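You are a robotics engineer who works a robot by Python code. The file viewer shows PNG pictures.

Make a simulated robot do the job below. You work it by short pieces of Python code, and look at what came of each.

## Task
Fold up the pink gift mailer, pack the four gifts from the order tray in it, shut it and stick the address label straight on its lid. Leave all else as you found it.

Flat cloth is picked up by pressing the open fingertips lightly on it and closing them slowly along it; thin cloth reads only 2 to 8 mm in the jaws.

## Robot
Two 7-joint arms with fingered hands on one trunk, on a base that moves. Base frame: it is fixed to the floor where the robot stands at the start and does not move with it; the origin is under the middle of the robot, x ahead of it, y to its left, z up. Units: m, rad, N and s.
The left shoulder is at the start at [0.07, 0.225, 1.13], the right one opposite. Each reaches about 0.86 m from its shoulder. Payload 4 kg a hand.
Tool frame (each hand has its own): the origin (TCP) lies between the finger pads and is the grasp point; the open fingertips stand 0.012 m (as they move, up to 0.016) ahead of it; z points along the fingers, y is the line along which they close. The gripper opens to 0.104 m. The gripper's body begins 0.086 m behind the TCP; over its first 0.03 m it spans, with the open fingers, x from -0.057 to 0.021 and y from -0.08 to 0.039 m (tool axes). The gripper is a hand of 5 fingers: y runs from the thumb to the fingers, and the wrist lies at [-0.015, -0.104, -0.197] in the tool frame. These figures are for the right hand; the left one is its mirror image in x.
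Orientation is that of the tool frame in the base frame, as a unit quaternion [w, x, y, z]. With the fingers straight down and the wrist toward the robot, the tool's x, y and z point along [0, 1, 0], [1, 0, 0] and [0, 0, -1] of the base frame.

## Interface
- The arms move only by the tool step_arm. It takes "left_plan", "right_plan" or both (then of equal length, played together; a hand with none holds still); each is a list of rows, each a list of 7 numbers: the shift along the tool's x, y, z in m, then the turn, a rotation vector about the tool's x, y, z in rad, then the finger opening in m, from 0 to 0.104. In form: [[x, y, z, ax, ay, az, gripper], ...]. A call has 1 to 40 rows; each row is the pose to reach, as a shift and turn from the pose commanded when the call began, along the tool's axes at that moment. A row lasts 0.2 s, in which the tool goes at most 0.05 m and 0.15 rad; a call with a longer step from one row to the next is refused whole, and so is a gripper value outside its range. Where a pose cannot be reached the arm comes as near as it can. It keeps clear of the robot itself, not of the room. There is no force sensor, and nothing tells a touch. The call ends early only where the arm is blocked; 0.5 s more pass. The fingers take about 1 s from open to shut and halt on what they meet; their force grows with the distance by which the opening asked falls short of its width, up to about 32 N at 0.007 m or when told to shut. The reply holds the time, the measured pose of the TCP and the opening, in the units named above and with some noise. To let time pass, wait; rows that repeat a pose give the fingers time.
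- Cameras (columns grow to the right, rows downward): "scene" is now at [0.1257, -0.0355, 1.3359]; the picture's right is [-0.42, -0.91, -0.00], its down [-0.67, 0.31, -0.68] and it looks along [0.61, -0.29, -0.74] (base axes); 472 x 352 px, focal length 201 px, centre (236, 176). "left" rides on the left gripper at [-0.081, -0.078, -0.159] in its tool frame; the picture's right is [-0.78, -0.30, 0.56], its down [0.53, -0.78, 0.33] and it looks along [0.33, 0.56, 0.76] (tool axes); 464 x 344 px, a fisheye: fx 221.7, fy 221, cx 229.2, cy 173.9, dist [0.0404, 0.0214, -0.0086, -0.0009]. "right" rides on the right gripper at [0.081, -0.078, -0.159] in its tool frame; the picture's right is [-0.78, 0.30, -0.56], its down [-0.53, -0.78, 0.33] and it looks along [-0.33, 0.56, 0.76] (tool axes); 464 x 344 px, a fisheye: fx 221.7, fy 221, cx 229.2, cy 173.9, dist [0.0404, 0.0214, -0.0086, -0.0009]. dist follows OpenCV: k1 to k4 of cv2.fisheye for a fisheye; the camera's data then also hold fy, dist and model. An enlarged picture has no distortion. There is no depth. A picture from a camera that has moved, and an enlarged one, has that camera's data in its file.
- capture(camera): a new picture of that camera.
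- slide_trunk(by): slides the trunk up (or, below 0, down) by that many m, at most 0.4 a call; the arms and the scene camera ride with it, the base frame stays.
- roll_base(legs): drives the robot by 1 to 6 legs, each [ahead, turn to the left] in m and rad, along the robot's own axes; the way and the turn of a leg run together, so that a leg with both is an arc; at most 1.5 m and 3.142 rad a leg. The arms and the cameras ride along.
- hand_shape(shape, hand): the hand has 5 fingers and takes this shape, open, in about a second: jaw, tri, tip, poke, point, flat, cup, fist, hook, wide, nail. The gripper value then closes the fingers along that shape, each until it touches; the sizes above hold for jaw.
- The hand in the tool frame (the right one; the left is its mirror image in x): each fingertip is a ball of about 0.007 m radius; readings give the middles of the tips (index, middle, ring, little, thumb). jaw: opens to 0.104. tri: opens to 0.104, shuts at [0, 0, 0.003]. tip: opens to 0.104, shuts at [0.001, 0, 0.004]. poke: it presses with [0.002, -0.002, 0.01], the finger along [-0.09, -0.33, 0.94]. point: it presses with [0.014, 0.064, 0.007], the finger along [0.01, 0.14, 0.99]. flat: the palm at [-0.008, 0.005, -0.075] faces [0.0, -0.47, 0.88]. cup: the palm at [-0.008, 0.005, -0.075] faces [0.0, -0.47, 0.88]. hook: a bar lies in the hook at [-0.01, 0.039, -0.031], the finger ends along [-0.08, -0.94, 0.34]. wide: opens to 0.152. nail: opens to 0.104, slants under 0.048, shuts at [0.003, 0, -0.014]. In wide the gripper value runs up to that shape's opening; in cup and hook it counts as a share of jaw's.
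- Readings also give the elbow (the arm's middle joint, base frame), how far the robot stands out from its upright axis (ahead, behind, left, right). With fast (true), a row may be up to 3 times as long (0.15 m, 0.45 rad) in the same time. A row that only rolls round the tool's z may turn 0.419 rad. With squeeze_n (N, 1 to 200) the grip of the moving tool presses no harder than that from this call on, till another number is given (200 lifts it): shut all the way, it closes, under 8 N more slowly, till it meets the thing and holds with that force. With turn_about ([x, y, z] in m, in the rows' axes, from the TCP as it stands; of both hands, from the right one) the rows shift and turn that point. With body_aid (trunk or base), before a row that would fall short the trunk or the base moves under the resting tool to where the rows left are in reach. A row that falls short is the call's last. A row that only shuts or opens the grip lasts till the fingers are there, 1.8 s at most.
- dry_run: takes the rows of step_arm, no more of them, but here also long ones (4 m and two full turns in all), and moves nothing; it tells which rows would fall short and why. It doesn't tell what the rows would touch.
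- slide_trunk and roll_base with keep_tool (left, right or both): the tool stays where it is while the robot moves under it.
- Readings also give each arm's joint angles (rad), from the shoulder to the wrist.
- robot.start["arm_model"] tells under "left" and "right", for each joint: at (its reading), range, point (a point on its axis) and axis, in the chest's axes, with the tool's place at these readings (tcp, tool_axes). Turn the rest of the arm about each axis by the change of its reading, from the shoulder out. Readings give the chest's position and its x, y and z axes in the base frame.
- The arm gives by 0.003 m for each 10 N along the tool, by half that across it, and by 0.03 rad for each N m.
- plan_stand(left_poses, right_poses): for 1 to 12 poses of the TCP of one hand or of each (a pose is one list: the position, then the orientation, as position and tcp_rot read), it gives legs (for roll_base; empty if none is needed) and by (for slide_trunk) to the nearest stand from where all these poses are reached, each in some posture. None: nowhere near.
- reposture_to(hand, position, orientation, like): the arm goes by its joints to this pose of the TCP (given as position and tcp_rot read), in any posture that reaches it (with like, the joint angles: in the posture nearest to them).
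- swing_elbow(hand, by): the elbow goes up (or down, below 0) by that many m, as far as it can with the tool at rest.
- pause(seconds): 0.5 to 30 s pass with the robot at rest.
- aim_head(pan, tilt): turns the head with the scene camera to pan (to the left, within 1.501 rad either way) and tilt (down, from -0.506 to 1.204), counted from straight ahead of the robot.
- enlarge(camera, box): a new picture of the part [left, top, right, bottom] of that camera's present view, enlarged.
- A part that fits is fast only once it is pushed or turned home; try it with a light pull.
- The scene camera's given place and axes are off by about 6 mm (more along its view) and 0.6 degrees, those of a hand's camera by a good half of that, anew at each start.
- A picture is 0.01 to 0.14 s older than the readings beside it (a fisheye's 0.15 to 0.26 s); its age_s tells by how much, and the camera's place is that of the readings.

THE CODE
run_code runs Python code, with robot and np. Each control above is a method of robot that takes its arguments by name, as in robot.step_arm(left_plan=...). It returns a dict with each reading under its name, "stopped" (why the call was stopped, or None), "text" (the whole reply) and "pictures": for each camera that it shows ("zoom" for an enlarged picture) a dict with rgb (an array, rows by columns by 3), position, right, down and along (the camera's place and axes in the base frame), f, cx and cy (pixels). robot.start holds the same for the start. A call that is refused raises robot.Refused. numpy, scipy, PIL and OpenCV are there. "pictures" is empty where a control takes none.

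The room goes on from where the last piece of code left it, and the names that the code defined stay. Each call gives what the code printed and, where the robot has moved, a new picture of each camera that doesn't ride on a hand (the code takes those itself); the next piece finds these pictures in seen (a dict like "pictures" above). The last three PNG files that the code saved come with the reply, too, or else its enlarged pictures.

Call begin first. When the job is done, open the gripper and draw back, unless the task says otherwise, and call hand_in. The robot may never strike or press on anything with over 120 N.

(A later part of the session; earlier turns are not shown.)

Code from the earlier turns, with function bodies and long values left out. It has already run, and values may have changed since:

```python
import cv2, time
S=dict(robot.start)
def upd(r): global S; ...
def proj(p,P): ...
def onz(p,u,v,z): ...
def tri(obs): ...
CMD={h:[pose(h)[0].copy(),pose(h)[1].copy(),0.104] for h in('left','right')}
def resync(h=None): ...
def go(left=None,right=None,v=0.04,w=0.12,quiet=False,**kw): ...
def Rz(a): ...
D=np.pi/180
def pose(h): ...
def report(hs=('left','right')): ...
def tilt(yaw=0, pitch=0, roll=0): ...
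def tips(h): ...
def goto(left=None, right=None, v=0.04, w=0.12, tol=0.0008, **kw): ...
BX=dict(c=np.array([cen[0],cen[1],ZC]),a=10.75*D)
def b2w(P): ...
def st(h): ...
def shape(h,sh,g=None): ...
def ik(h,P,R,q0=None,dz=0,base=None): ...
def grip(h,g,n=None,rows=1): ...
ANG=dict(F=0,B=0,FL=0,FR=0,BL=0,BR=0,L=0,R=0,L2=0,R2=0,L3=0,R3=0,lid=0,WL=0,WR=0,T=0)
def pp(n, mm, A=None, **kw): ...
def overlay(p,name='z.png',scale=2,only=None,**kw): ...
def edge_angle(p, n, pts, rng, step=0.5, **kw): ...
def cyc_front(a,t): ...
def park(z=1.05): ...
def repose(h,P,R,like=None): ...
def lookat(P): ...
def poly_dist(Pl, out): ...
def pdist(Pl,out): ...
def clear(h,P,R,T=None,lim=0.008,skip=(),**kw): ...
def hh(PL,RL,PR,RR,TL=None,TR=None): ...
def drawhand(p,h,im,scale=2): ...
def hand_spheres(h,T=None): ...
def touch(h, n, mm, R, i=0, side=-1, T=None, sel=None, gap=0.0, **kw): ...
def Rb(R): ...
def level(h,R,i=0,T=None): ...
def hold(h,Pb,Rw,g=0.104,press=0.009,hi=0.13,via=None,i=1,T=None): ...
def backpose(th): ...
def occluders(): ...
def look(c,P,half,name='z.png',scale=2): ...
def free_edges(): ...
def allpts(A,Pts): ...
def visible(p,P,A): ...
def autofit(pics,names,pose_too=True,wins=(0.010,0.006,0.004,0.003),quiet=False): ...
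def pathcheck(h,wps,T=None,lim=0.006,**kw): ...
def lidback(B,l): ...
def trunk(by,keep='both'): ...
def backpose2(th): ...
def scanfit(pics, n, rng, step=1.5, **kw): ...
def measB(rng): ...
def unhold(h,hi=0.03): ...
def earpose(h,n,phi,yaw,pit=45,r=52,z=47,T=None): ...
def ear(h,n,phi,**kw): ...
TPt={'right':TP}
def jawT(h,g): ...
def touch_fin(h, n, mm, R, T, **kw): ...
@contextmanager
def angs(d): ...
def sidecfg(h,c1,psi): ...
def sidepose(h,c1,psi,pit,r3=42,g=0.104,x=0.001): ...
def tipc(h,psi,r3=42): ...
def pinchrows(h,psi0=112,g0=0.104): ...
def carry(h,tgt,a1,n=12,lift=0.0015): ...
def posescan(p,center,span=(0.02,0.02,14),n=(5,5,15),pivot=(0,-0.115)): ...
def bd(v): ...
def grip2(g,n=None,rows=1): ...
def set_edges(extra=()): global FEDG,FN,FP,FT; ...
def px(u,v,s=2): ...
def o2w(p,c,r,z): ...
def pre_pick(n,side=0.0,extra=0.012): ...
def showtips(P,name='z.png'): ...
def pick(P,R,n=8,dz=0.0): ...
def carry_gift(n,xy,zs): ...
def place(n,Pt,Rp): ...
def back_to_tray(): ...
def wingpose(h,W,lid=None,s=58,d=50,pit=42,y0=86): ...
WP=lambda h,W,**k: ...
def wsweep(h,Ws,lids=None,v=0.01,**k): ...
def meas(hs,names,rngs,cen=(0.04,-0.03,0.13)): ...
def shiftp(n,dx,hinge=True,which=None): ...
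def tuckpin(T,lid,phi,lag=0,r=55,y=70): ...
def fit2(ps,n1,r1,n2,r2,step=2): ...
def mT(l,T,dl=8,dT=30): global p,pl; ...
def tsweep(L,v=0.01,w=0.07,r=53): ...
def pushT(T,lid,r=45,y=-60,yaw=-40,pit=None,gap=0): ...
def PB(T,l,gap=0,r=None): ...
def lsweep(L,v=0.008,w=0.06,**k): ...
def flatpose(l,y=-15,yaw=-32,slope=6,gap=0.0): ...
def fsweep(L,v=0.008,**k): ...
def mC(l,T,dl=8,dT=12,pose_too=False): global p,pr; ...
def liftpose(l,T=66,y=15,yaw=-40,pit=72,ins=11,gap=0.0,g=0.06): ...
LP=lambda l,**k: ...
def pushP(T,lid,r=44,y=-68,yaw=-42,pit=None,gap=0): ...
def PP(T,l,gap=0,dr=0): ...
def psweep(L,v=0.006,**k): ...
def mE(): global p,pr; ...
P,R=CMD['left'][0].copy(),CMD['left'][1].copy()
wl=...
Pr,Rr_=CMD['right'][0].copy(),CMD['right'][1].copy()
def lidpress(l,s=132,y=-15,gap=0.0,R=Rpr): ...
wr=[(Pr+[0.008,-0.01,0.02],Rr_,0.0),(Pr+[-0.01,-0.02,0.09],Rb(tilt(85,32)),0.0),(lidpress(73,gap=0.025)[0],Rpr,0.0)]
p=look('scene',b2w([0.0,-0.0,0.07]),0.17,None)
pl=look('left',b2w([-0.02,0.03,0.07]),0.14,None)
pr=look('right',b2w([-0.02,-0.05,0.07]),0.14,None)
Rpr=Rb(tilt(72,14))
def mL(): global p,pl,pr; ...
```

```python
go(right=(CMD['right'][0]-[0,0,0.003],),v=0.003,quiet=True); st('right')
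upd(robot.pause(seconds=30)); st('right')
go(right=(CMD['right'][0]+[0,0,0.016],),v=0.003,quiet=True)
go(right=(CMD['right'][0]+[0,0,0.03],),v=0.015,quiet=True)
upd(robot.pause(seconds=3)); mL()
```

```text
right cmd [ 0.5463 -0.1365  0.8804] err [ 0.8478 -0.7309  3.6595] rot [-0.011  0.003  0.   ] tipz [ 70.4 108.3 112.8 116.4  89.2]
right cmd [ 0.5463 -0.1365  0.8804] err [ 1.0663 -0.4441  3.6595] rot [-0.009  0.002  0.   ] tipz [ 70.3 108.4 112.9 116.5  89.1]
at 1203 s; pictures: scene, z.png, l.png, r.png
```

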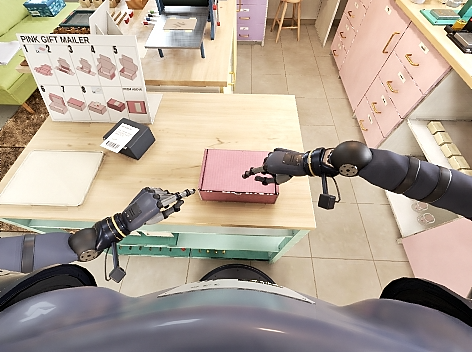

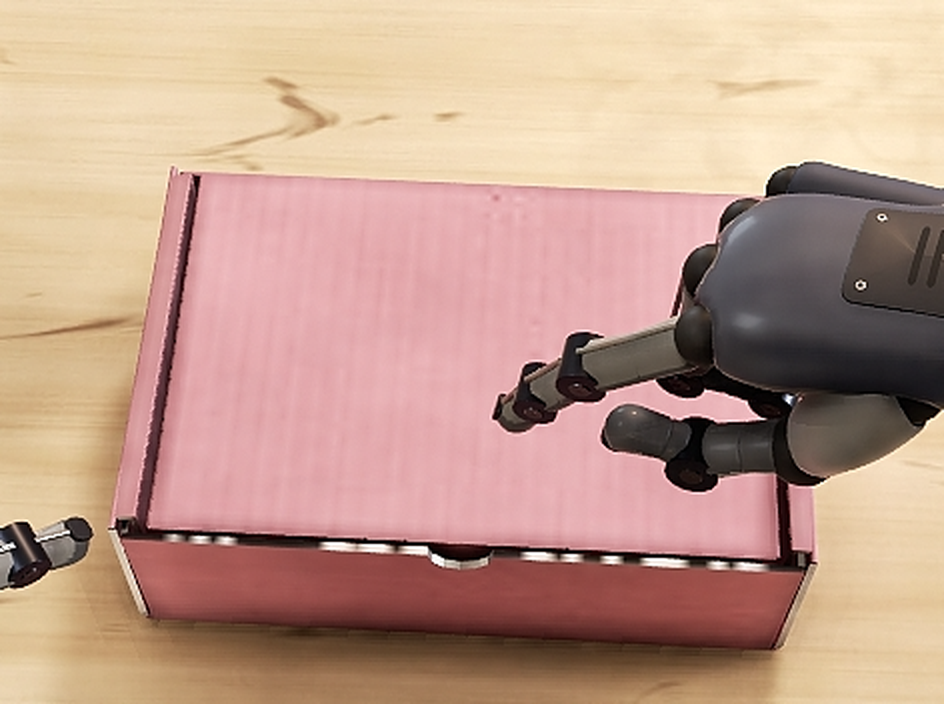

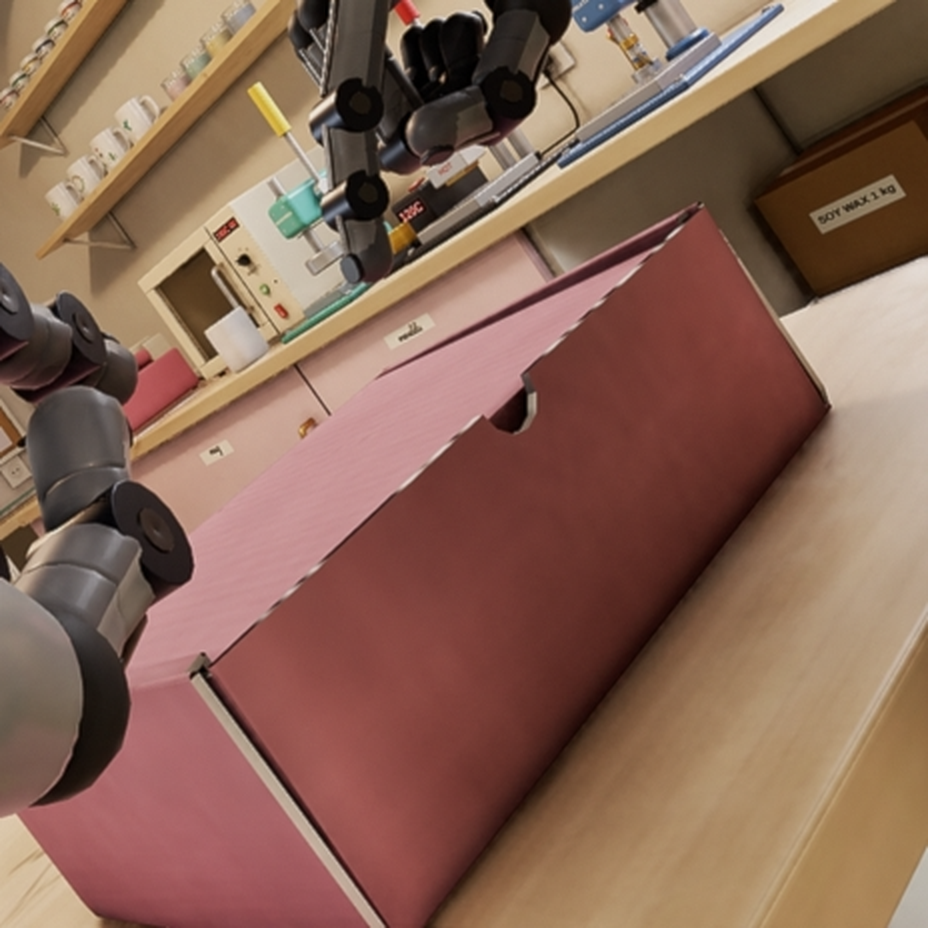

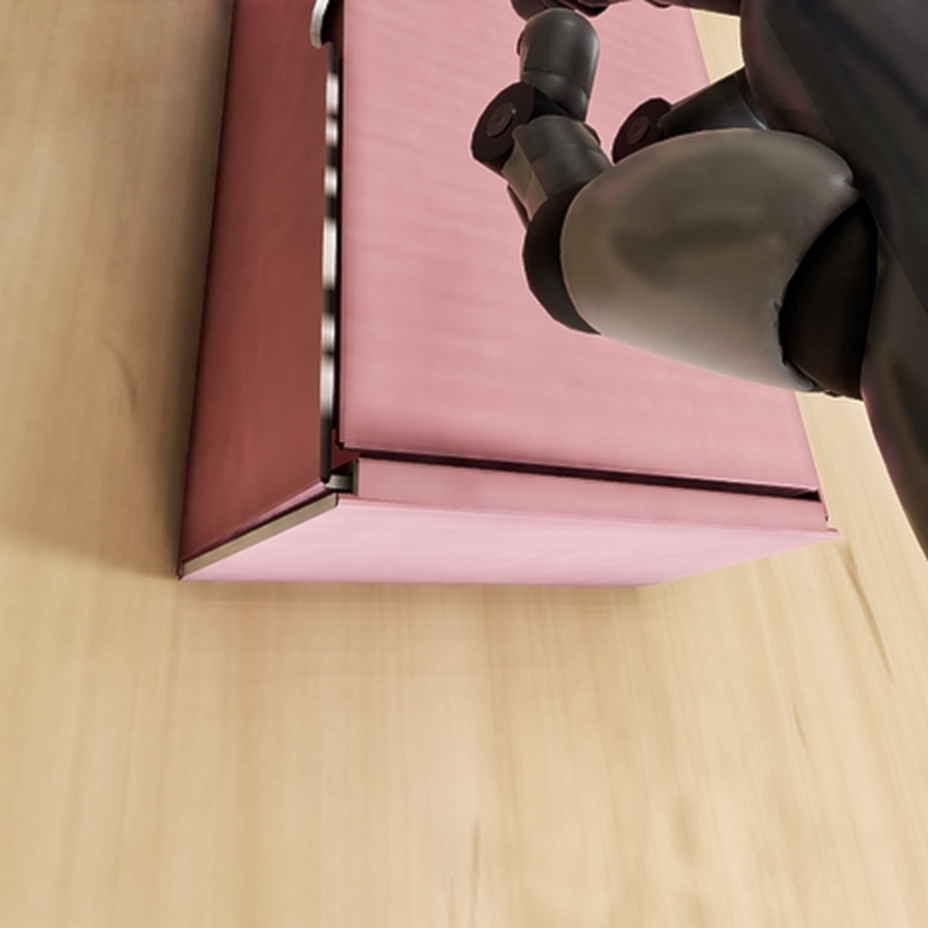

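```python
ANG.update(lid=91.7,T=87)
goto(right=(np.array([0.62,-0.25,1.0]),Rb(tilt(65,25)),0.0),left=[(np.array([0.52,0.18,0.96]),tilt(-50,48),0.0),(np.array([0.62,0.30,1.03]),tilt(-42,48),0.0)],v=0.03)
Pv=np.array([0.62,0.40,1.0]); Rv=tilt(-30,52)
for q0 in([0.0,0.6,-0.2,1.6,0.3,0.3,0.3],[0.3,0.9,-0.2,2.0,2.0,-1.0,-1.0],[0.2,0.8,-0.5,1.6,1.0,0.3,-0.3]):
    s=ik('left',Pv,Rv,q0); print(s[0].round(2),round(s[1],4),s[3].round(2))
    s2=ik('left',np.array([0.69,0.385,0.89]),tilt(-40,57),s[0]); print('   pick',s2[0].round(2),round(s2[1],4),s2[3].round(2))
```

```text
Traceback (most recent call last):
  File "code173", line 3, in <module>
    goto(right=(np.array([0.62,-0.25,1.0]),Rb(tilt(65,25)),0.0),left=[(np.array([0.52,0.18,0.96]),tilt(-50,48),0.0),(np.array([0.62,0.30,1.03]),tilt(-42,48),0.0)],v=0.03)
    ~~~~^^^^^^^^^^^^^^^^^^^^^^^^^^^^^^^^^^^^^^^^^^^^^^^^^^^^^^^^^^^^^^^^^^^^^^^^^^^^^^^^^^^^^^^^^^^^^^^^^^^^^^^^^^^^^^^^^^^^^^^^^^^^^^^^^^^^^^^^^^^^^^^^^^^^^^^^^^^^^^^^^^
  File "code12", line 8, in goto
    ok=go(left,right,v,w,quiet=True,**kw)
  File "code4", line 48, in go
    return play(build(left,right,v,w),quiet,**kw)
  File "code31", line 11, in play
    if 'every row is in reach' not in d['text']: raise Abort('DRY: '+str(notes(d['text'])))
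                                                 ^^^^^^^^^^^^^^^^^^^^^^^^^^^^^^^^^^^^^^^^^^
Abort: DRY: ['left hand would fall short: row 4, 5, 6, 7, 8, 9, 10, 11, 12 (row 4: joint 7 at its end (1 is at the shoulder); short by 0.016 m and 0.0 rad; another posture of the arm reaches the last pose; with body_aid the robot looks for a place from which the rows are in reach)']
at 1203 s; pictures: scene
```

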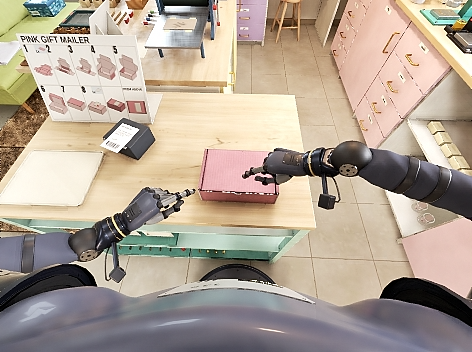

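```python
goto(right=(np.array([0.62,-0.25,0.97]),Rb(tilt(65,25)),0.0),v=0.03)
trunk(0.16,None); resync()
Pv=np.array([0.62,0.33,1.12]); Rv=tilt(-35,52)
for q0 in([0.0,0.6,-0.2,1.6,0.3,0.3,0.3],[0.3,0.9,-0.2,2.0,2.0,-1.0,-1.0],[0.2,0.8,-0.5,1.6,1.0,0.3,-0.3]):
    s=ik('left',Pv,Rv,q0); print(s[0].round(2),round(s[1],4),s[3].round(2))
    s2=ik('left',np.array([0.69,0.385,0.89]),tilt(-40,57),s[0],dz=-0.18); print('   pick',s2[0].round(2),round(s2[1],4),s2[3].round(2))
    s2=ik('left',np.array([0.56,-0.08,0.92]),tilt(-20,57),s2[0],dz=-0.18); print('   place',s2[0].round(2),round(s2[1],4),s2[3].round(2))
```

```text
right pos [ 0.6201 -0.2515  0.9693] err [ 0.0001 -0.0015 -0.0007] rot err 0.007 gap 0.0 elbow [ 0.31 -0.6   1.16] q [ 0.75  1.27 -1.05  2.    2.09 -0.52 -0.98]
None [] [0.1256, -0.1076, 1.3946]
left pos [0.4826 0.0998 1.0697] err [ 0.0026 -0.0002  0.1597] rot err 0.003 gap 0.0958 elbow [0.25 0.48 1.32] q [ 0.26  1.4  -1.37  2.19 -2.14 -0.66  2.83]
right pos [ 0.6202 -0.2502  1.1299] err [ 0.0002 -0.0002  0.1599] rot err 0.007 gap 0.0 elbow [ 0.31 -0.6   1.32] q [ 0.78  1.28 -1.09  2.    2.11 -0.52 -0.99]
[-0.68  1.23  0.19  1.73  0.26  0.66  0.81] 0.0 [0.17 0.48 1.3 ]
   pick [ 0.11  1.   -0.29  1.06 -0.14  1.07  1.08] 0.0 [0.26 0.44 1.04]
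   place [-0.54 -0.08 -0.5   2.14 -0.79 -0.05  0.47] 0.0 [0.07 0.13 0.92]
[-0.29  0.57  0.54  1.73  2.08 -0.97 -1.38] 0.0 [0.16 0.35 1.13]
   pick [ 0.15  0.6   0.41  1.06  2.14 -1.31 -1.67] 0.0 [0.28 0.36 0.95]
   place [-0.67 -0.35 -0.34  2.14  1.39 -0.28 -1.86] 0.0 [0.05 0.04 0.96]
[-0.05  1.59 -0.77  1.73  0.9   0.86  0.36] 0.0 [0.24 0.49 1.39]
   pick [ 0.41  1.19 -0.97  1.06  0.39  1.11  0.81] 0.0 [0.29 0.46 1.09]
   place [ 0.33  0.55 -1.45  2.14  1.92  1.13 -1.61] 0.0 [0.32 0.32 0.94]
at 1208 s; pictures: scene
```

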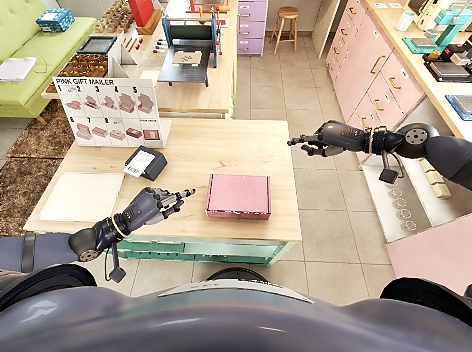

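```python
s=ik('left',Pv,Rv,[-0.2,1.1,-0.2,1.7,0.3,0.6,0.6]); print(s[0].round(2))
repose('left',Pv,Rv,like=s[0])
shape('left','tip',0.04); grip('left',0.04)
LC=np.array([0.74,0.36,0.889])
lookat(np.array([0.70,0.2,0.86]))
pa=look('scene',LC,0.09,'z.png'); pb=look('left',LC,0.085,'l.png')
```

```text
[-0.36  1.6  -0.47  1.73  0.91  0.87  0.35]
None []
left pos [0.6196 0.3302 1.1196] err [0. 0. 0.] rot err 0.0 gap 0.0958 elbow [0.24 0.49 1.39] q [-0.25  1.61 -0.58  1.74  0.91  0.87  0.35]
left tip [[-0.0002, 0.0543, 0.0033], [0.0091, -0.0049, -0.0481], [0.0254, -0.0084, -0.0559], [0.0372, -0.009, -0.062], [-0.0012, -0.0533, 0.0029]] 0.0959
left gap 0.0367 [[0.0, 0.0254, 0.0037], [0.0091, -0.0042, -0.0468], [0.0243, -0.0067, -0.0544], [0.0368, -0.008, -0.0616], [0.0003, -0.0264, 0.0032]]
at 1216 s; pictures: scene, z.png, l.png
```

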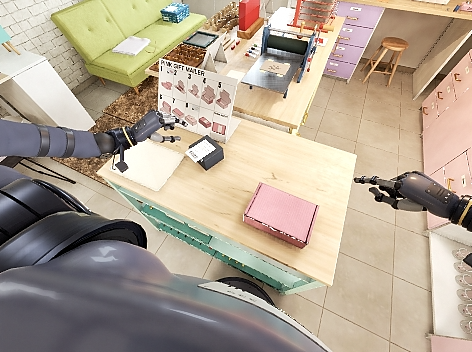

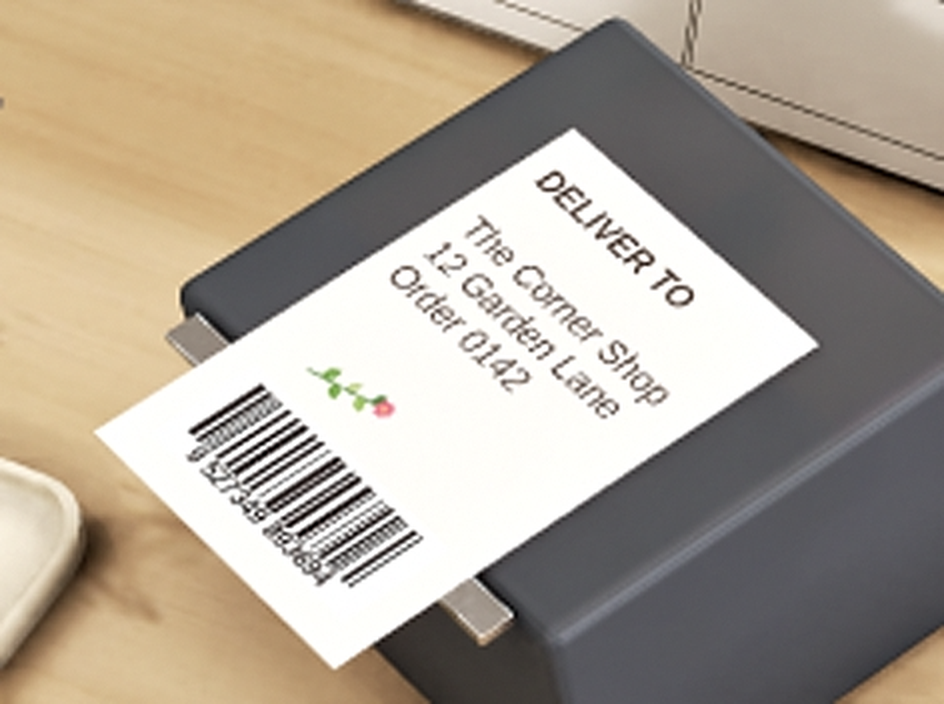

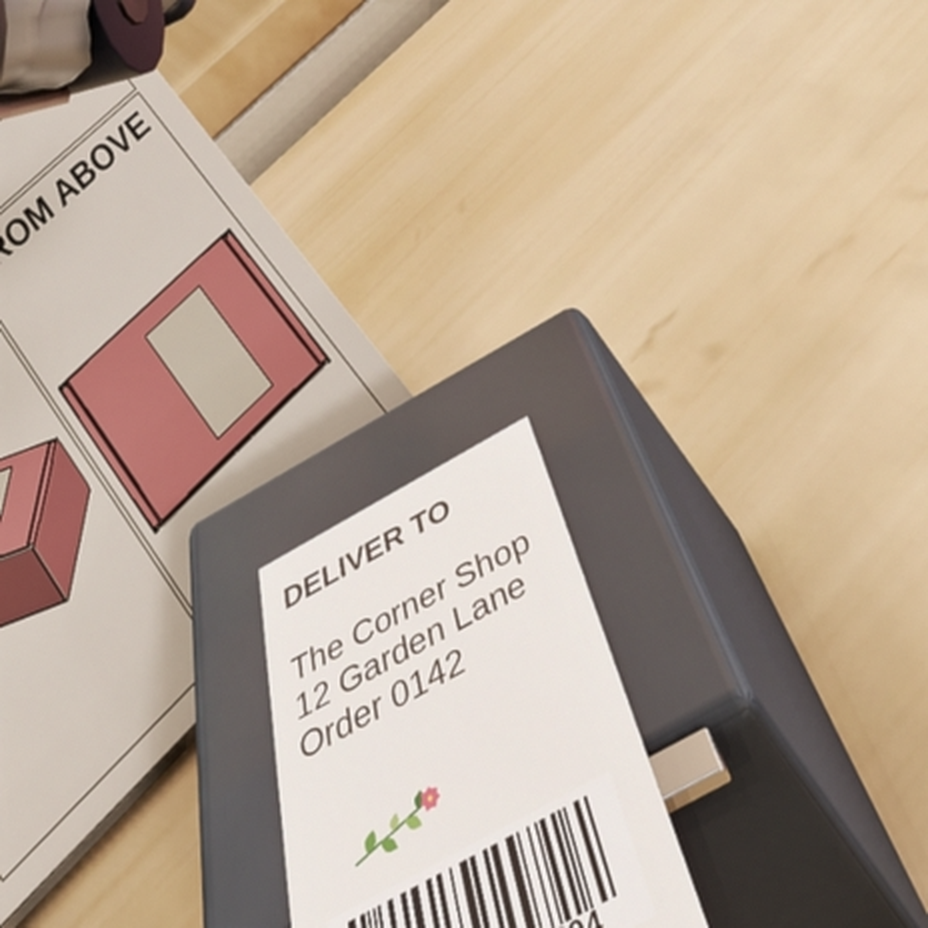

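```python
goto(left=(np.array([0.61,0.42,1.12]),tilt(-28,55),0.04),v=0.03)
trunk(-0.17,None); resync()
pc=look('left',LC-[0.02,0,0],0.1,'l.png'); pd=look('scene',LC,0.09,'z.png')
def whitequad(p,seed,show=None):
    im=p['rgb'].astype(float); uv=proj(p,np.array([seed]))[0]
    mn=im.min(2); sat=im.max(2)-mn; u,v=int(round(uv[0])),int(round(uv[1]))
    ref=np.percentile(mn[max(0,v-12):v+12,max(0,u-12):u+12],80)
    m=((mn>ref*0.86)&(sat<24)).astype(np.uint8)
    m=cv2.morphologyEx(m,cv2.MORPH_OPEN,np.ones((2,2),np.uint8))
    cs,_=cv2.findContours(m,cv2.RETR_EXTERNAL,cv2.CHAIN_APPROX_NONE)
    c=[c for c in cs if cv2.pointPolygonTest(c,(float(u),float(v)),False)>=0][0]
    hull=cv2.convexHull(c); e=1.0
    while len(cv2.approxPolyDP(hull,e,True))>4: e+=0.5
    return cv2.approxPolyDP(hull,e,True)[:,0,:]
for p_ in(pa,pd,pc):
    try:
        Q=whitequad(p_,[0.745,0.335,0.889]); print(Q.tolist(),[onz(p_,u,v,0.889).round(4).tolist() for u,v in Q])
    except Exception as e: print(e)
```

```text
left pos [0.6098 0.4196 1.1203] err [-0.0002 -0.0004  0.0003] rot err 0.005 gap 0.0375 elbow [0.24 0.49 1.4 ] q [-0.28  1.65 -0.67  1.54  1.03  1.1   0.39]
None [] [0.1242, -0.1073, 1.2239]
left pos [0.611  0.42   0.9514] err [ 0.001  -0.     -0.1686] rot err 0.005 gap 0.0375 elbow [0.24 0.49 1.23] q [-0.34  1.64 -0.62  1.53  1.02  1.1   0.39]
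right pos [ 0.6188 -0.2513  0.9605] err [-0.0014 -0.0011 -0.1694] rot err 0.003 gap 0.0 elbow [ 0.31 -0.6   1.15] q [ 0.78  1.28 -1.09  2.    2.11 -0.52 -0.99]
[[288, 66], [408, 174], [167, 333], [49, 216]] [[0.7989, 0.3722, 0.889], [0.7694, 0.3027, 0.889], [0.6655, 0.3475, 0.889], [0.6944, 0.4169, 0.889]]
[[416, 167], [158, 323], [36, 211], [289, 68]] [[0.7719, 0.3044, 0.889], [0.6666, 0.3479, 0.889], [0.6953, 0.4174, 0.889], [0.7998, 0.3741, 0.889]]
[[243, 130], [270, 190], [120, 274], [132, 196]] [[0.7971, 0.2932, 0.889], [0.6847, 0.34, 0.889], [0.715, 0.4124, 0.889], [0.8288, 0.3696, 0.889]]
at 1221 s; pictures: scene, l.png, z.png
```

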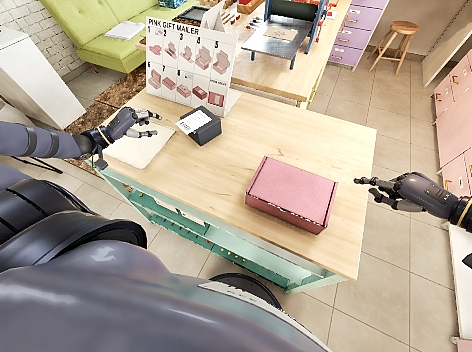

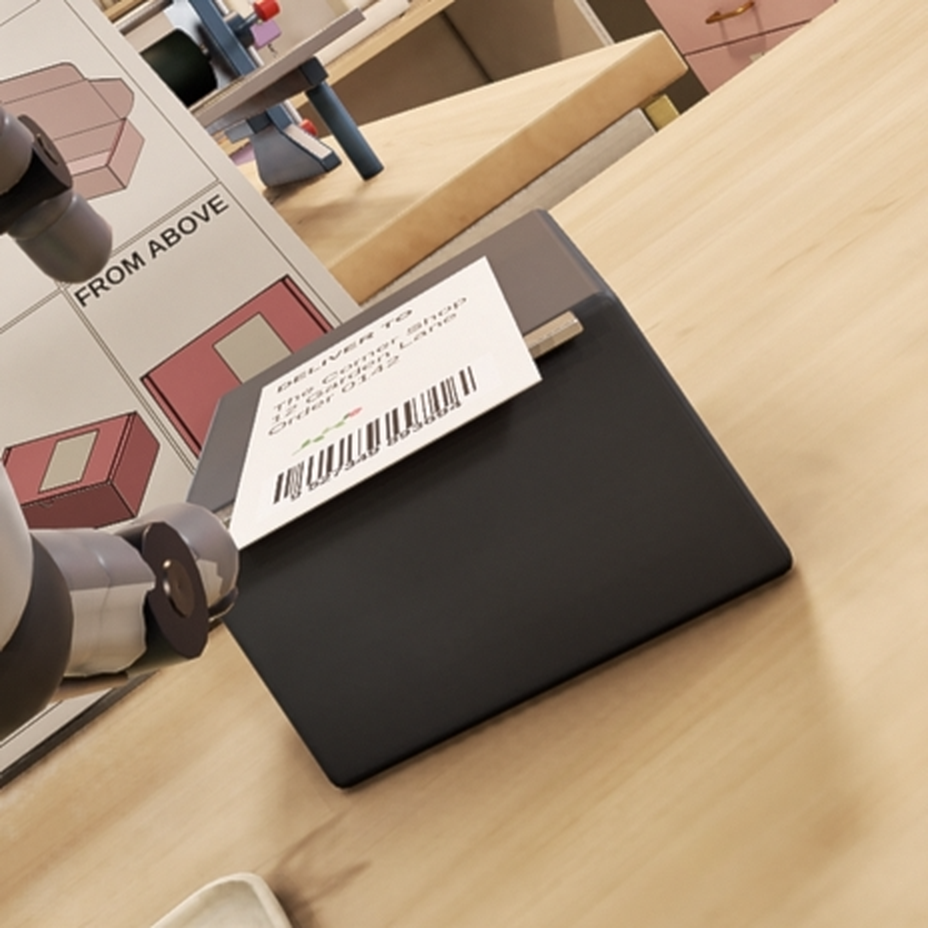

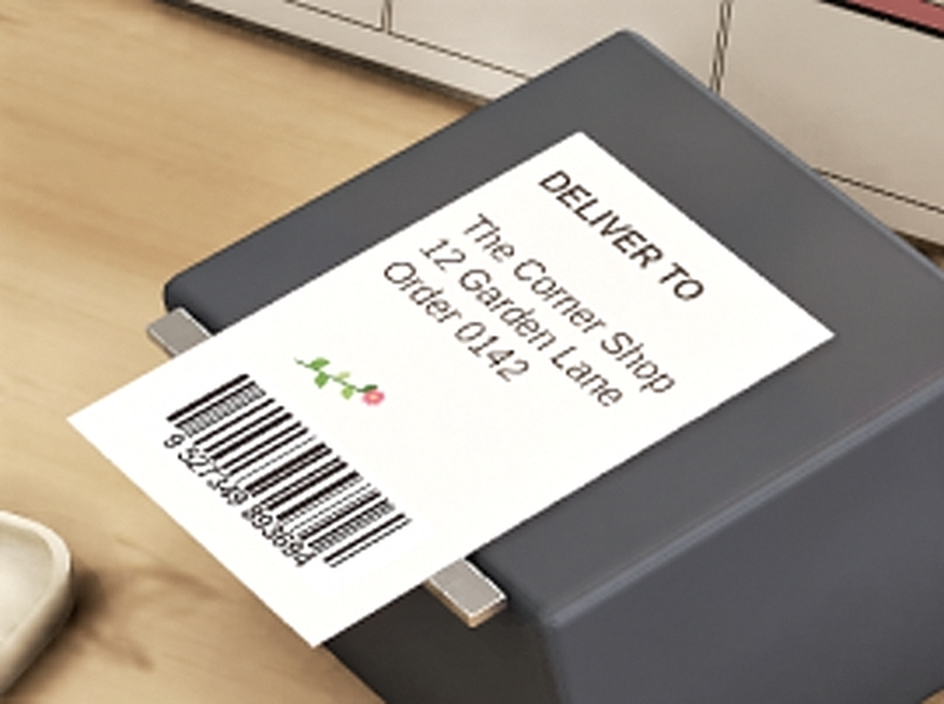

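```python
obs={'TL':[(pc,264,390),(pd,580,131),(pa,574,127),(pb,259,569)],'TR':[(pc,485,257),(pd,835,334),(pa,820,345),(pb,527,417)],
'BR':[(pc,542,379),(pd,316,648),(pa,335,668)],'BL':[(pc,240,548),(pd,67,418),(pa,95,432)],
'bar':[(pc,579,323),(pd,472,613),(pa,482,636),(pb,726,770)],'dispB':[(pc,791,566)]}
X={}
for k,o in obs.items():
    if len(o)>1:
        X[k],e=tri([(p_,*px(u,v)) for p_,u,v in o]); print(k,X[k].round(4),e)
print(onz(pc,*px(791,566),0.8205),onz(pc,*px(343,786),0.8205))
up=(X['TL']+X['TR']-X['BL']-X['BR'])/2; wd=(X['TL']+X['BL']-X['TR']-X['BR'])/2
print(np.linalg.norm(up),np.linalg.norm(wd),np.degrees(np.arctan2(up[1],up[0])),np.degrees(np.arctan2(wd[1],wd[0]))-90)
Bc=(X['BL']+X['BR'])/2; u=up/np.linalg.norm(up); print(Bc,(X['bar']-Bc)@u)
```

```text
TL [0.7977 0.3722 0.8952] [0.0024, 0.0023, 0.0026, 0.0026]
TR [0.7684 0.3017 0.8954] [0.0024, 0.0019, 0.0026, 0.0023]
BR [0.6631 0.3452 0.8946] [0.0025, 0.0013, 0.0012]
BL [0.6903 0.4134 0.8962] [0.001, 0.0005, 0.0006]
bar [0.6817 0.3253 0.8937] [0.0015, 0.0009, 0.0017, 0.0011]
[0.6901 0.3141 0.8205] [0.7356 0.4228 0.8205]
0.11447323486415034 0.07488017473613595 -21.731833782871337 -22.15368299483596
[0.6767 0.3793 0.8954] 0.024637130265110503
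at 1221 s; pictures: none, as the robot has not moved
```

```python
shape('left','tri',0.03); grip('left',0.0,n=8); TT3=np.array(S['left_fingertips']); grip('left',0.03)
lyaw=-22.4; ul=Rz(lyaw*D)@[1,0,0]; LB=np.array([0.678,0.3805,0.894])
Rg=tilt(lyaw,60); Pg=LB+ul*0.015-Rg@[0,0,0.003]
C,r,nm=hand_spheres('left'); Cw=C@Rg.T+Pg; i=(Cw[:,2]-r).argmin(); print(nm[i],Cw[i].round(3),(Cw[:,2]-r).min().round(4))
print('tray rim',tri([(pc,*px(258,877)),(pd,*px(70,560))]))
goto(left=[(Pg-ul*0.055+[0,0,0.03],Rg,0.03)],v=0.02)
goto(left=[(Pg-ul*0.045,Rg,0.03)],v=0.01)
pe=look('left',LB,0.07,'l.png'); pf=look('scene',LB-ul*0.06,0.2,'z.png')
```

```text
left tri [[-0.0074, 0.0586, 0.0034], [0.0096, 0.0534, 0.0053], [0.0243, -0.0067, -0.0544], [0.0368, -0.008, -0.0616], [0.0003, -0.0593, 0.001]] 0.0936
left gap 0.0 [[-0.009, 0.0017, 0.0041], [0.009, 0.004, 0.0037], [0.025, -0.0068, -0.056], [0.0358, -0.0084, -0.0629], [0.0004, -0.0059, 0.0023]]
left gap 0.029 [[-0.0085, 0.0221, 0.0035], [0.01, 0.0218, 0.0039], [0.0252, -0.0076, -0.0547], [0.0361, -0.0074, -0.0621], [0.0005, -0.0225, 0.0036]]
wrist [0.489 0.474 0.904] 0.8559
tray rim (array([0.7139, 0.4502, 0.8266]), [0.0009, 0.0009])
left pos [0.6383 0.3962 0.926 ] err [-0.0003 -0.0005  0.0005] rot err 0.006 gap 0.0289 elbow [0.23 0.49 1.16] q [-0.25  1.41 -0.55  1.52  0.99  0.98  0.28]
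left pos [0.6482 0.3922 0.8955] err [ 0.0004 -0.0007  0.    ] rot err 0.005 gap 0.0289 elbow [0.22 0.48 1.12] q [-0.15  1.28 -0.58  1.42  0.86  0.94  0.33]
at 1230 s; pictures: scene, l.png, z.png
```

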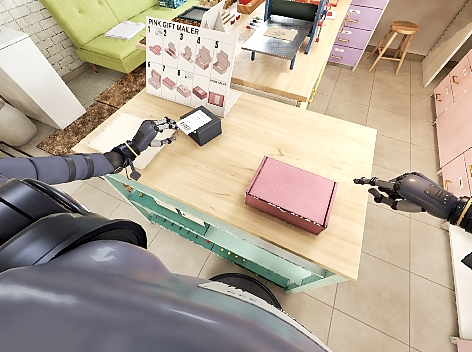

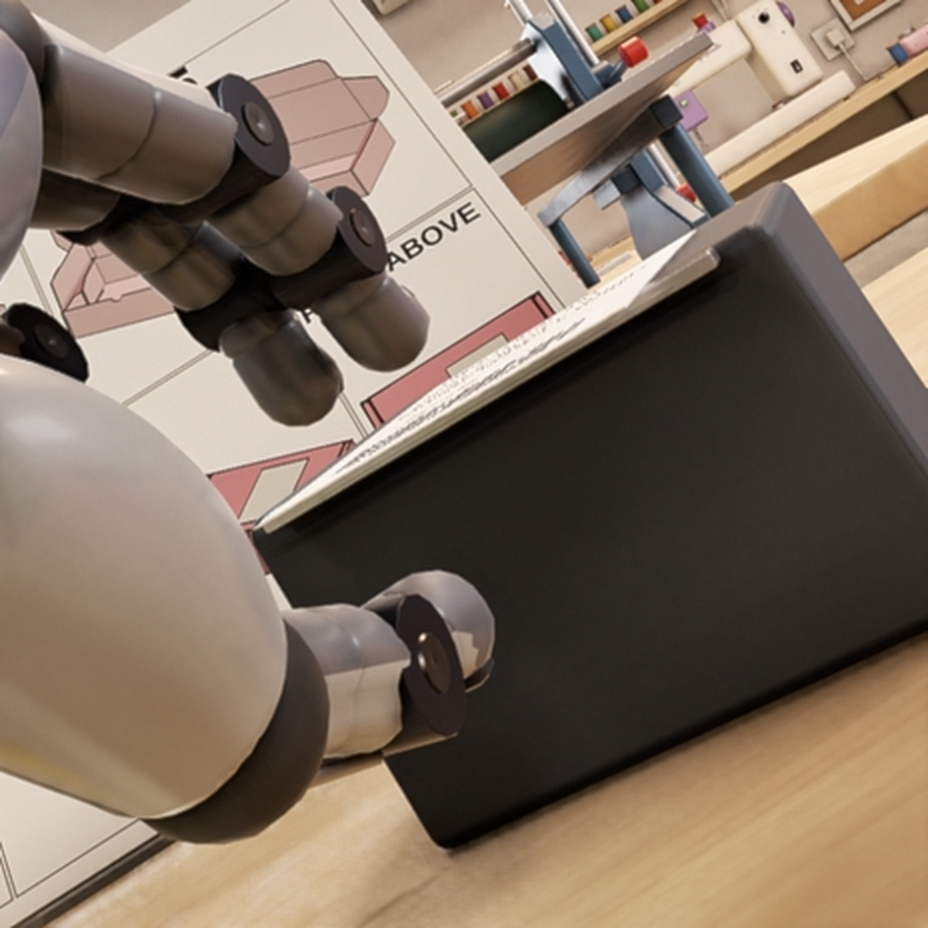

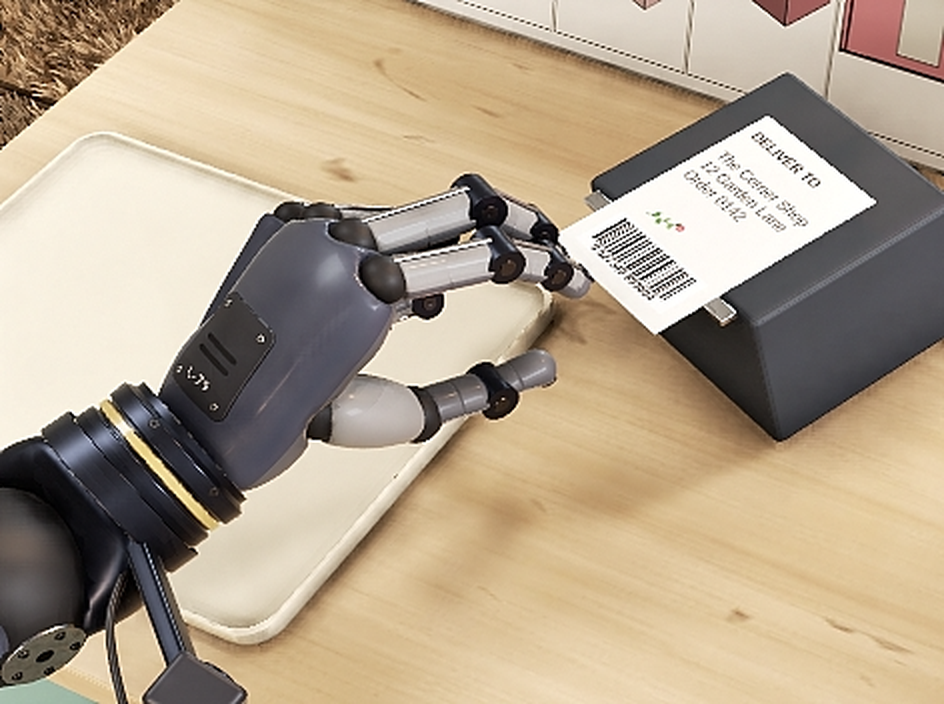

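```python
for k,o in(('BR',[(pe,628,305),(pc,542,379),(pf,655,335)]),('BL',[(pe,256,527),(pc,240,548),(pf,558,236)]),('TR',[(pe,695,230),(pc,485,257),(pf,877,201)])):
    Xk,e=tri([(p_,*px(u,v)) for p_,u,v in o]); print(k,Xk.round(4),e, 'pe+pf', tri([(p_,*px(u,v)) for p_,u,v in (o[0],o[2])])[0].round(4))
T_=tips('left'); print(T_[[0,1,4]].round(4)); print((proj(pe,T_[[0,1,4]])*2).round(0)); print((proj(pf,T_[[0,1,4]])*2).round(0))
print('idx',tri([(pe,*px(387,330)),(pf,*px(573,283))]),'thumb',tri([(pe,*px(445,622)),(pf,*px(538,369))]))
```

```text
BR [0.6629 0.3459 0.8962] [0.0014, 0.0013, 0.0025] pe+pf [0.6621 0.3452 0.8963]
BL [0.6937 0.4146 0.8959] [0.0036, 0.0007, 0.0031] pe+pf [0.6942 0.4151 0.8956]
TR [0.7684 0.3023 0.8964] [0.0015, 0.0014, 0.0027] pe+pf [0.7676 0.3017 0.8964]
[[0.658  0.3791 0.913 ]
 [0.6652 0.3961 0.9125]
 [0.641  0.3957 0.8742]]
[[399. 330.]
 [308. 392.]
 [451. 633.]]
[[564. 282.]
 [539. 258.]
 [530. 366.]]
idx (array([0.6603, 0.3788, 0.9127]), [0.0023, 0.0023]) thumb (array([0.6418, 0.3943, 0.8746]), [0.0018, 0.0018])
at 1230 s; pictures: none, as the robot has not moved
```

```python
LB=np.array([0.6785,0.380,0.8958]); Pg=LB+ul*0.0145-Rg@[0,0,0.003]
goto(left=(Pg,Rg,0.03),v=0.008)
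print(((tips('left')-LB)@Rz(lyaw*D)*1000).round(1)[[0,1,4]])
grip('left',0.012); print(((tips('left')-LB)@Rz(lyaw*D)*1000).round(1)[[0,1,4]])
pe=look('left',LB,0.07,'r.png')
grip('left',0.0,n=6,rows=3); st('left'); print(((tips('left')-LB)@Rz(lyaw*D)*1000).round(1)[[0,1,4]])
pe=look('left',LB+ul*0.02,0.07,'l.png'); pf=look('scene',LB+ul*0.02,0.11,'z.png')
```

```text
left pos [0.6894 0.3765 0.8991] err [-0.0001  0.001   0.0018] rot err 0.005 gap 0.0289 elbow [0.24 0.47 1.09] q [ 0.01  1.2  -0.61  1.39  0.76  0.81  0.38]
[[ 25.6  -7.7  20.6]
 [ 25.7  10.8  20.2]
 [  3.2   1.5 -18. ]]
left gap 0.0116 [[-0.0082, 0.0115, 0.0042], [0.0087, 0.013, 0.0044], [0.0252, -0.0076, -0.0547], [0.0361, -0.0074, -0.0621], [0.0, -0.0147, 0.0031]]
[[ 20.8  -7.4  11.1]
 [ 21.7   9.5  12.4]
 [  6.7   0.9 -11. ]]
left gap 0.0022 [[-0.0086, 0.0074, 0.0036], [0.0091, 0.0086, 0.0031], [0.0249, -0.0074, -0.0602], [0.0358, -0.0078, -0.0658], [0.0, -0.0075, 0.0031]]
left cmd [0.6895 0.3755 0.8973] err [0.7181 0.7463 2.9   ] rot [-0.002  0.003  0.002] tipz [75.3 76.6 94.3 96.8 62.7]
[[19.1 -7.6  9. ]
 [19.2 10.1 10.3]
 [11.2  1.  -3.6]]
at 1236 s; pictures: scene, r.png, l.png, z.png
```

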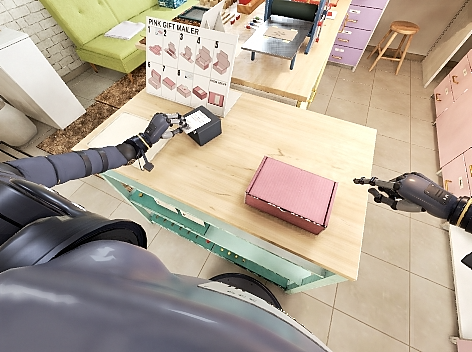

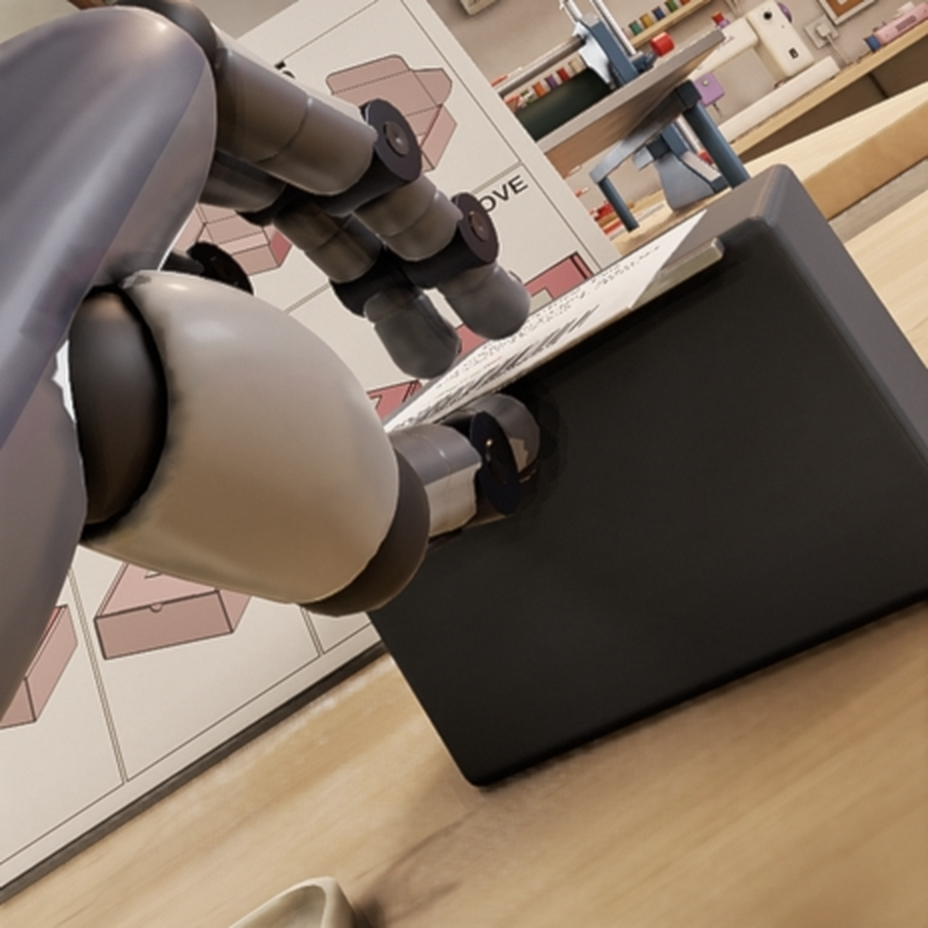

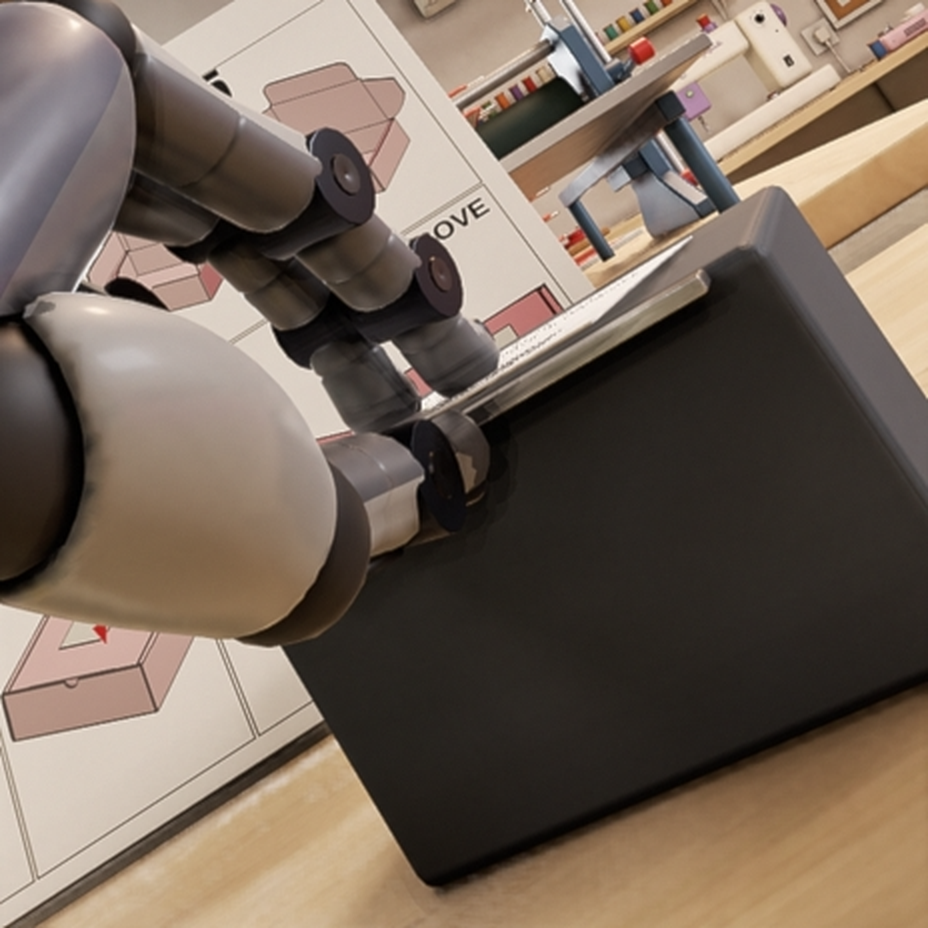

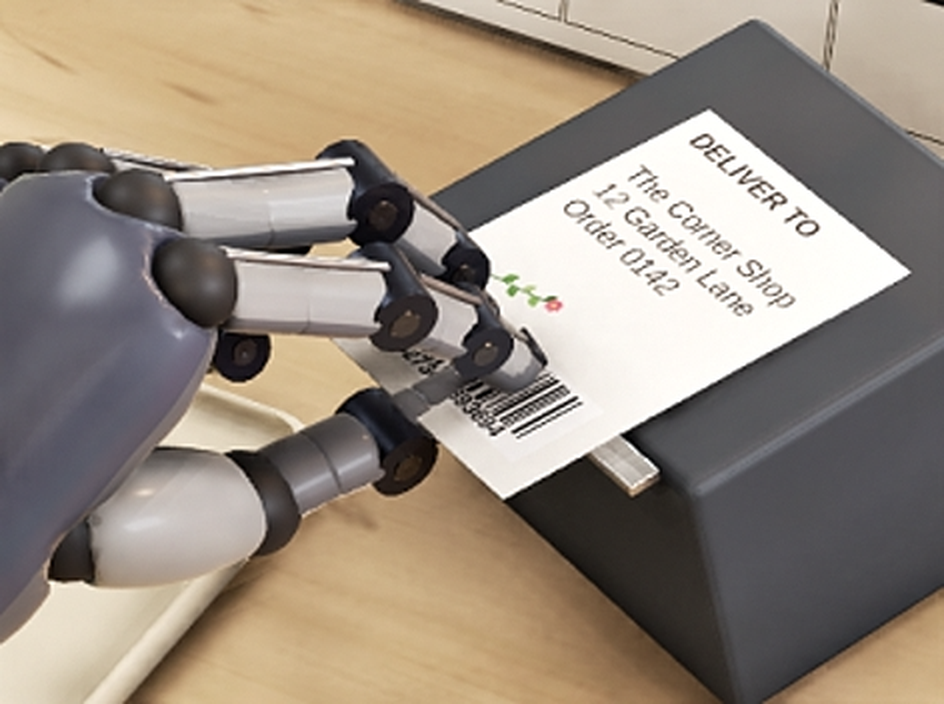

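```python
go(left=(CMD['left'][0]+[0,0,0.02]-ul*0.002,tilt(lyaw,66),0.0),v=0.005,w=0.04,quiet=True); st('left'); print(S['left_fingertips'],S['left_finger_gap'])
pe=look('left',LB+ul*0.04+[0,0,0.015],0.08,'l.png'); pf=look('scene',LB+ul*0.02,0.11,'z.png')
```

```text
left cmd [0.6877 0.3762 0.9173] err [0.752  1.2628 0.7   ] rot [-0.005  0.003  0.003] tipz [ 91.5  93.1 112.2 110.9  82.7]
[[-0.0079, 0.0051, 0.004], [0.0093, 0.0062, 0.0029], [0.0253, -0.0033, -0.0661], [0.0364, -0.0065, -0.0701], [0.0006, -0.0054, 0.0022]] 0.0009
at 1237 s; pictures: scene, l.png, z.png
```

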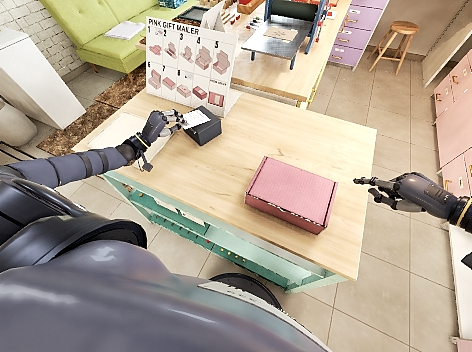

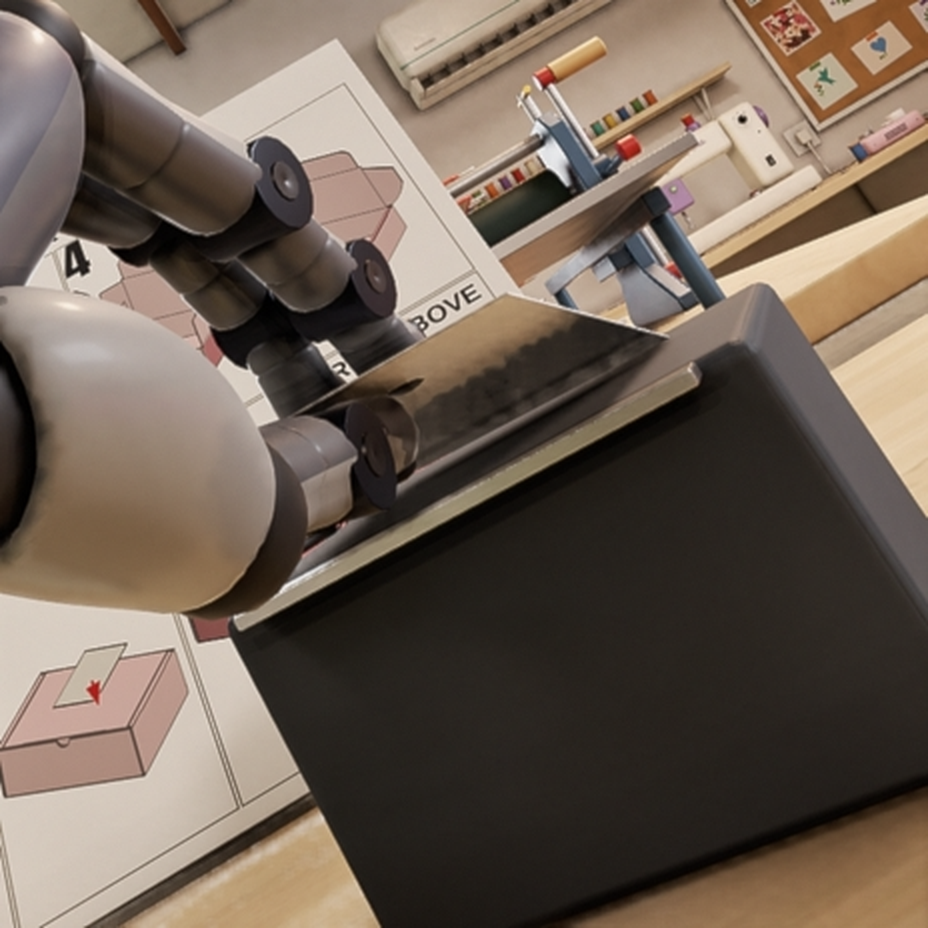

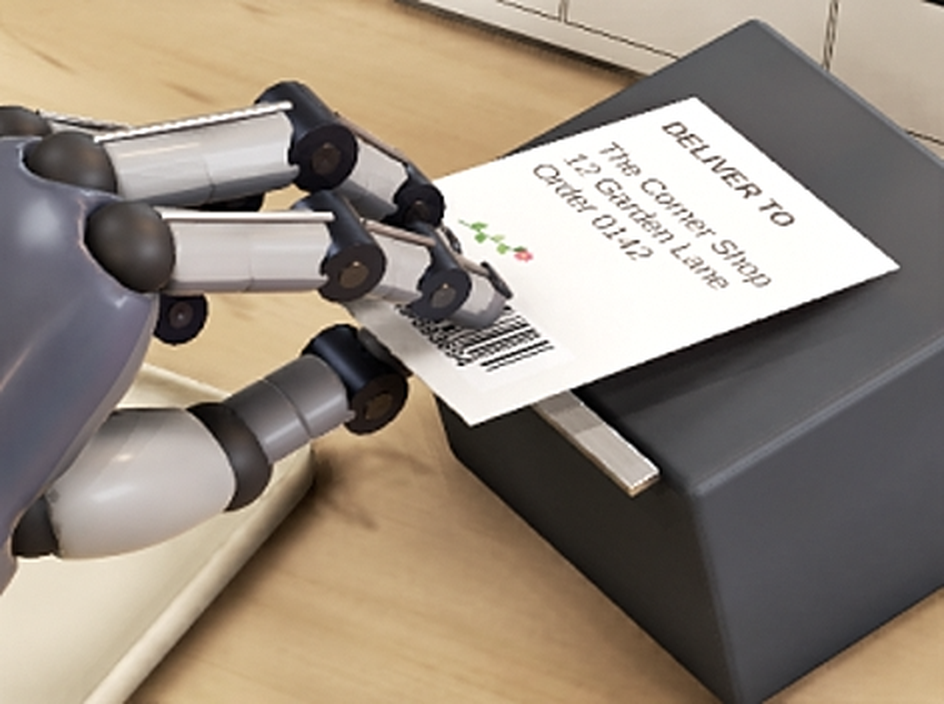

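```python
go(left=[(CMD['left'][0]+[0,0,0.03],tilt(lyaw,70),0.0),(CMD['left'][0]+[0,0,0.07]-ul*0.02,tilt(lyaw,72),0.0)],v=0.01,w=0.04,quiet=True); st('left'); report(['left']); print(S['left_fingertips'],S['left_finger_gap'])
upd(robot.pause(seconds=0.7))
Pn,Rn=pose('left'); cen=Pn+ul*0.045-[0,0,0.012]
pe=look('left',cen,0.07,'l.png'); pf=look('scene',cen,0.09,'z.png')
```

```text
left cmd [0.6692 0.3838 0.9873] err [0.0776 0.1568 0.6   ] rot [-0.006  0.003  0.003] tipz [161.5 163.5 175.4 173.6 152.6]
left pos [0.6692 0.384  0.9879] err [0.0001 0.0002 0.0006] rot err 0.007 gap 0.0019 elbow [0.22 0.48 1.14] q [-0.2   1.34 -0.44  1.53  0.97  1.02  0.29]
[[-0.0082, 0.0046, 0.004], [0.0093, 0.0062, 0.0029], [0.0253, -0.0033, -0.0661], [0.0364, -0.0065, -0.0701], [0.0006, -0.0054, 0.0022]] 0.0019
at 1240 s; pictures: scene, l.png, z.png
```

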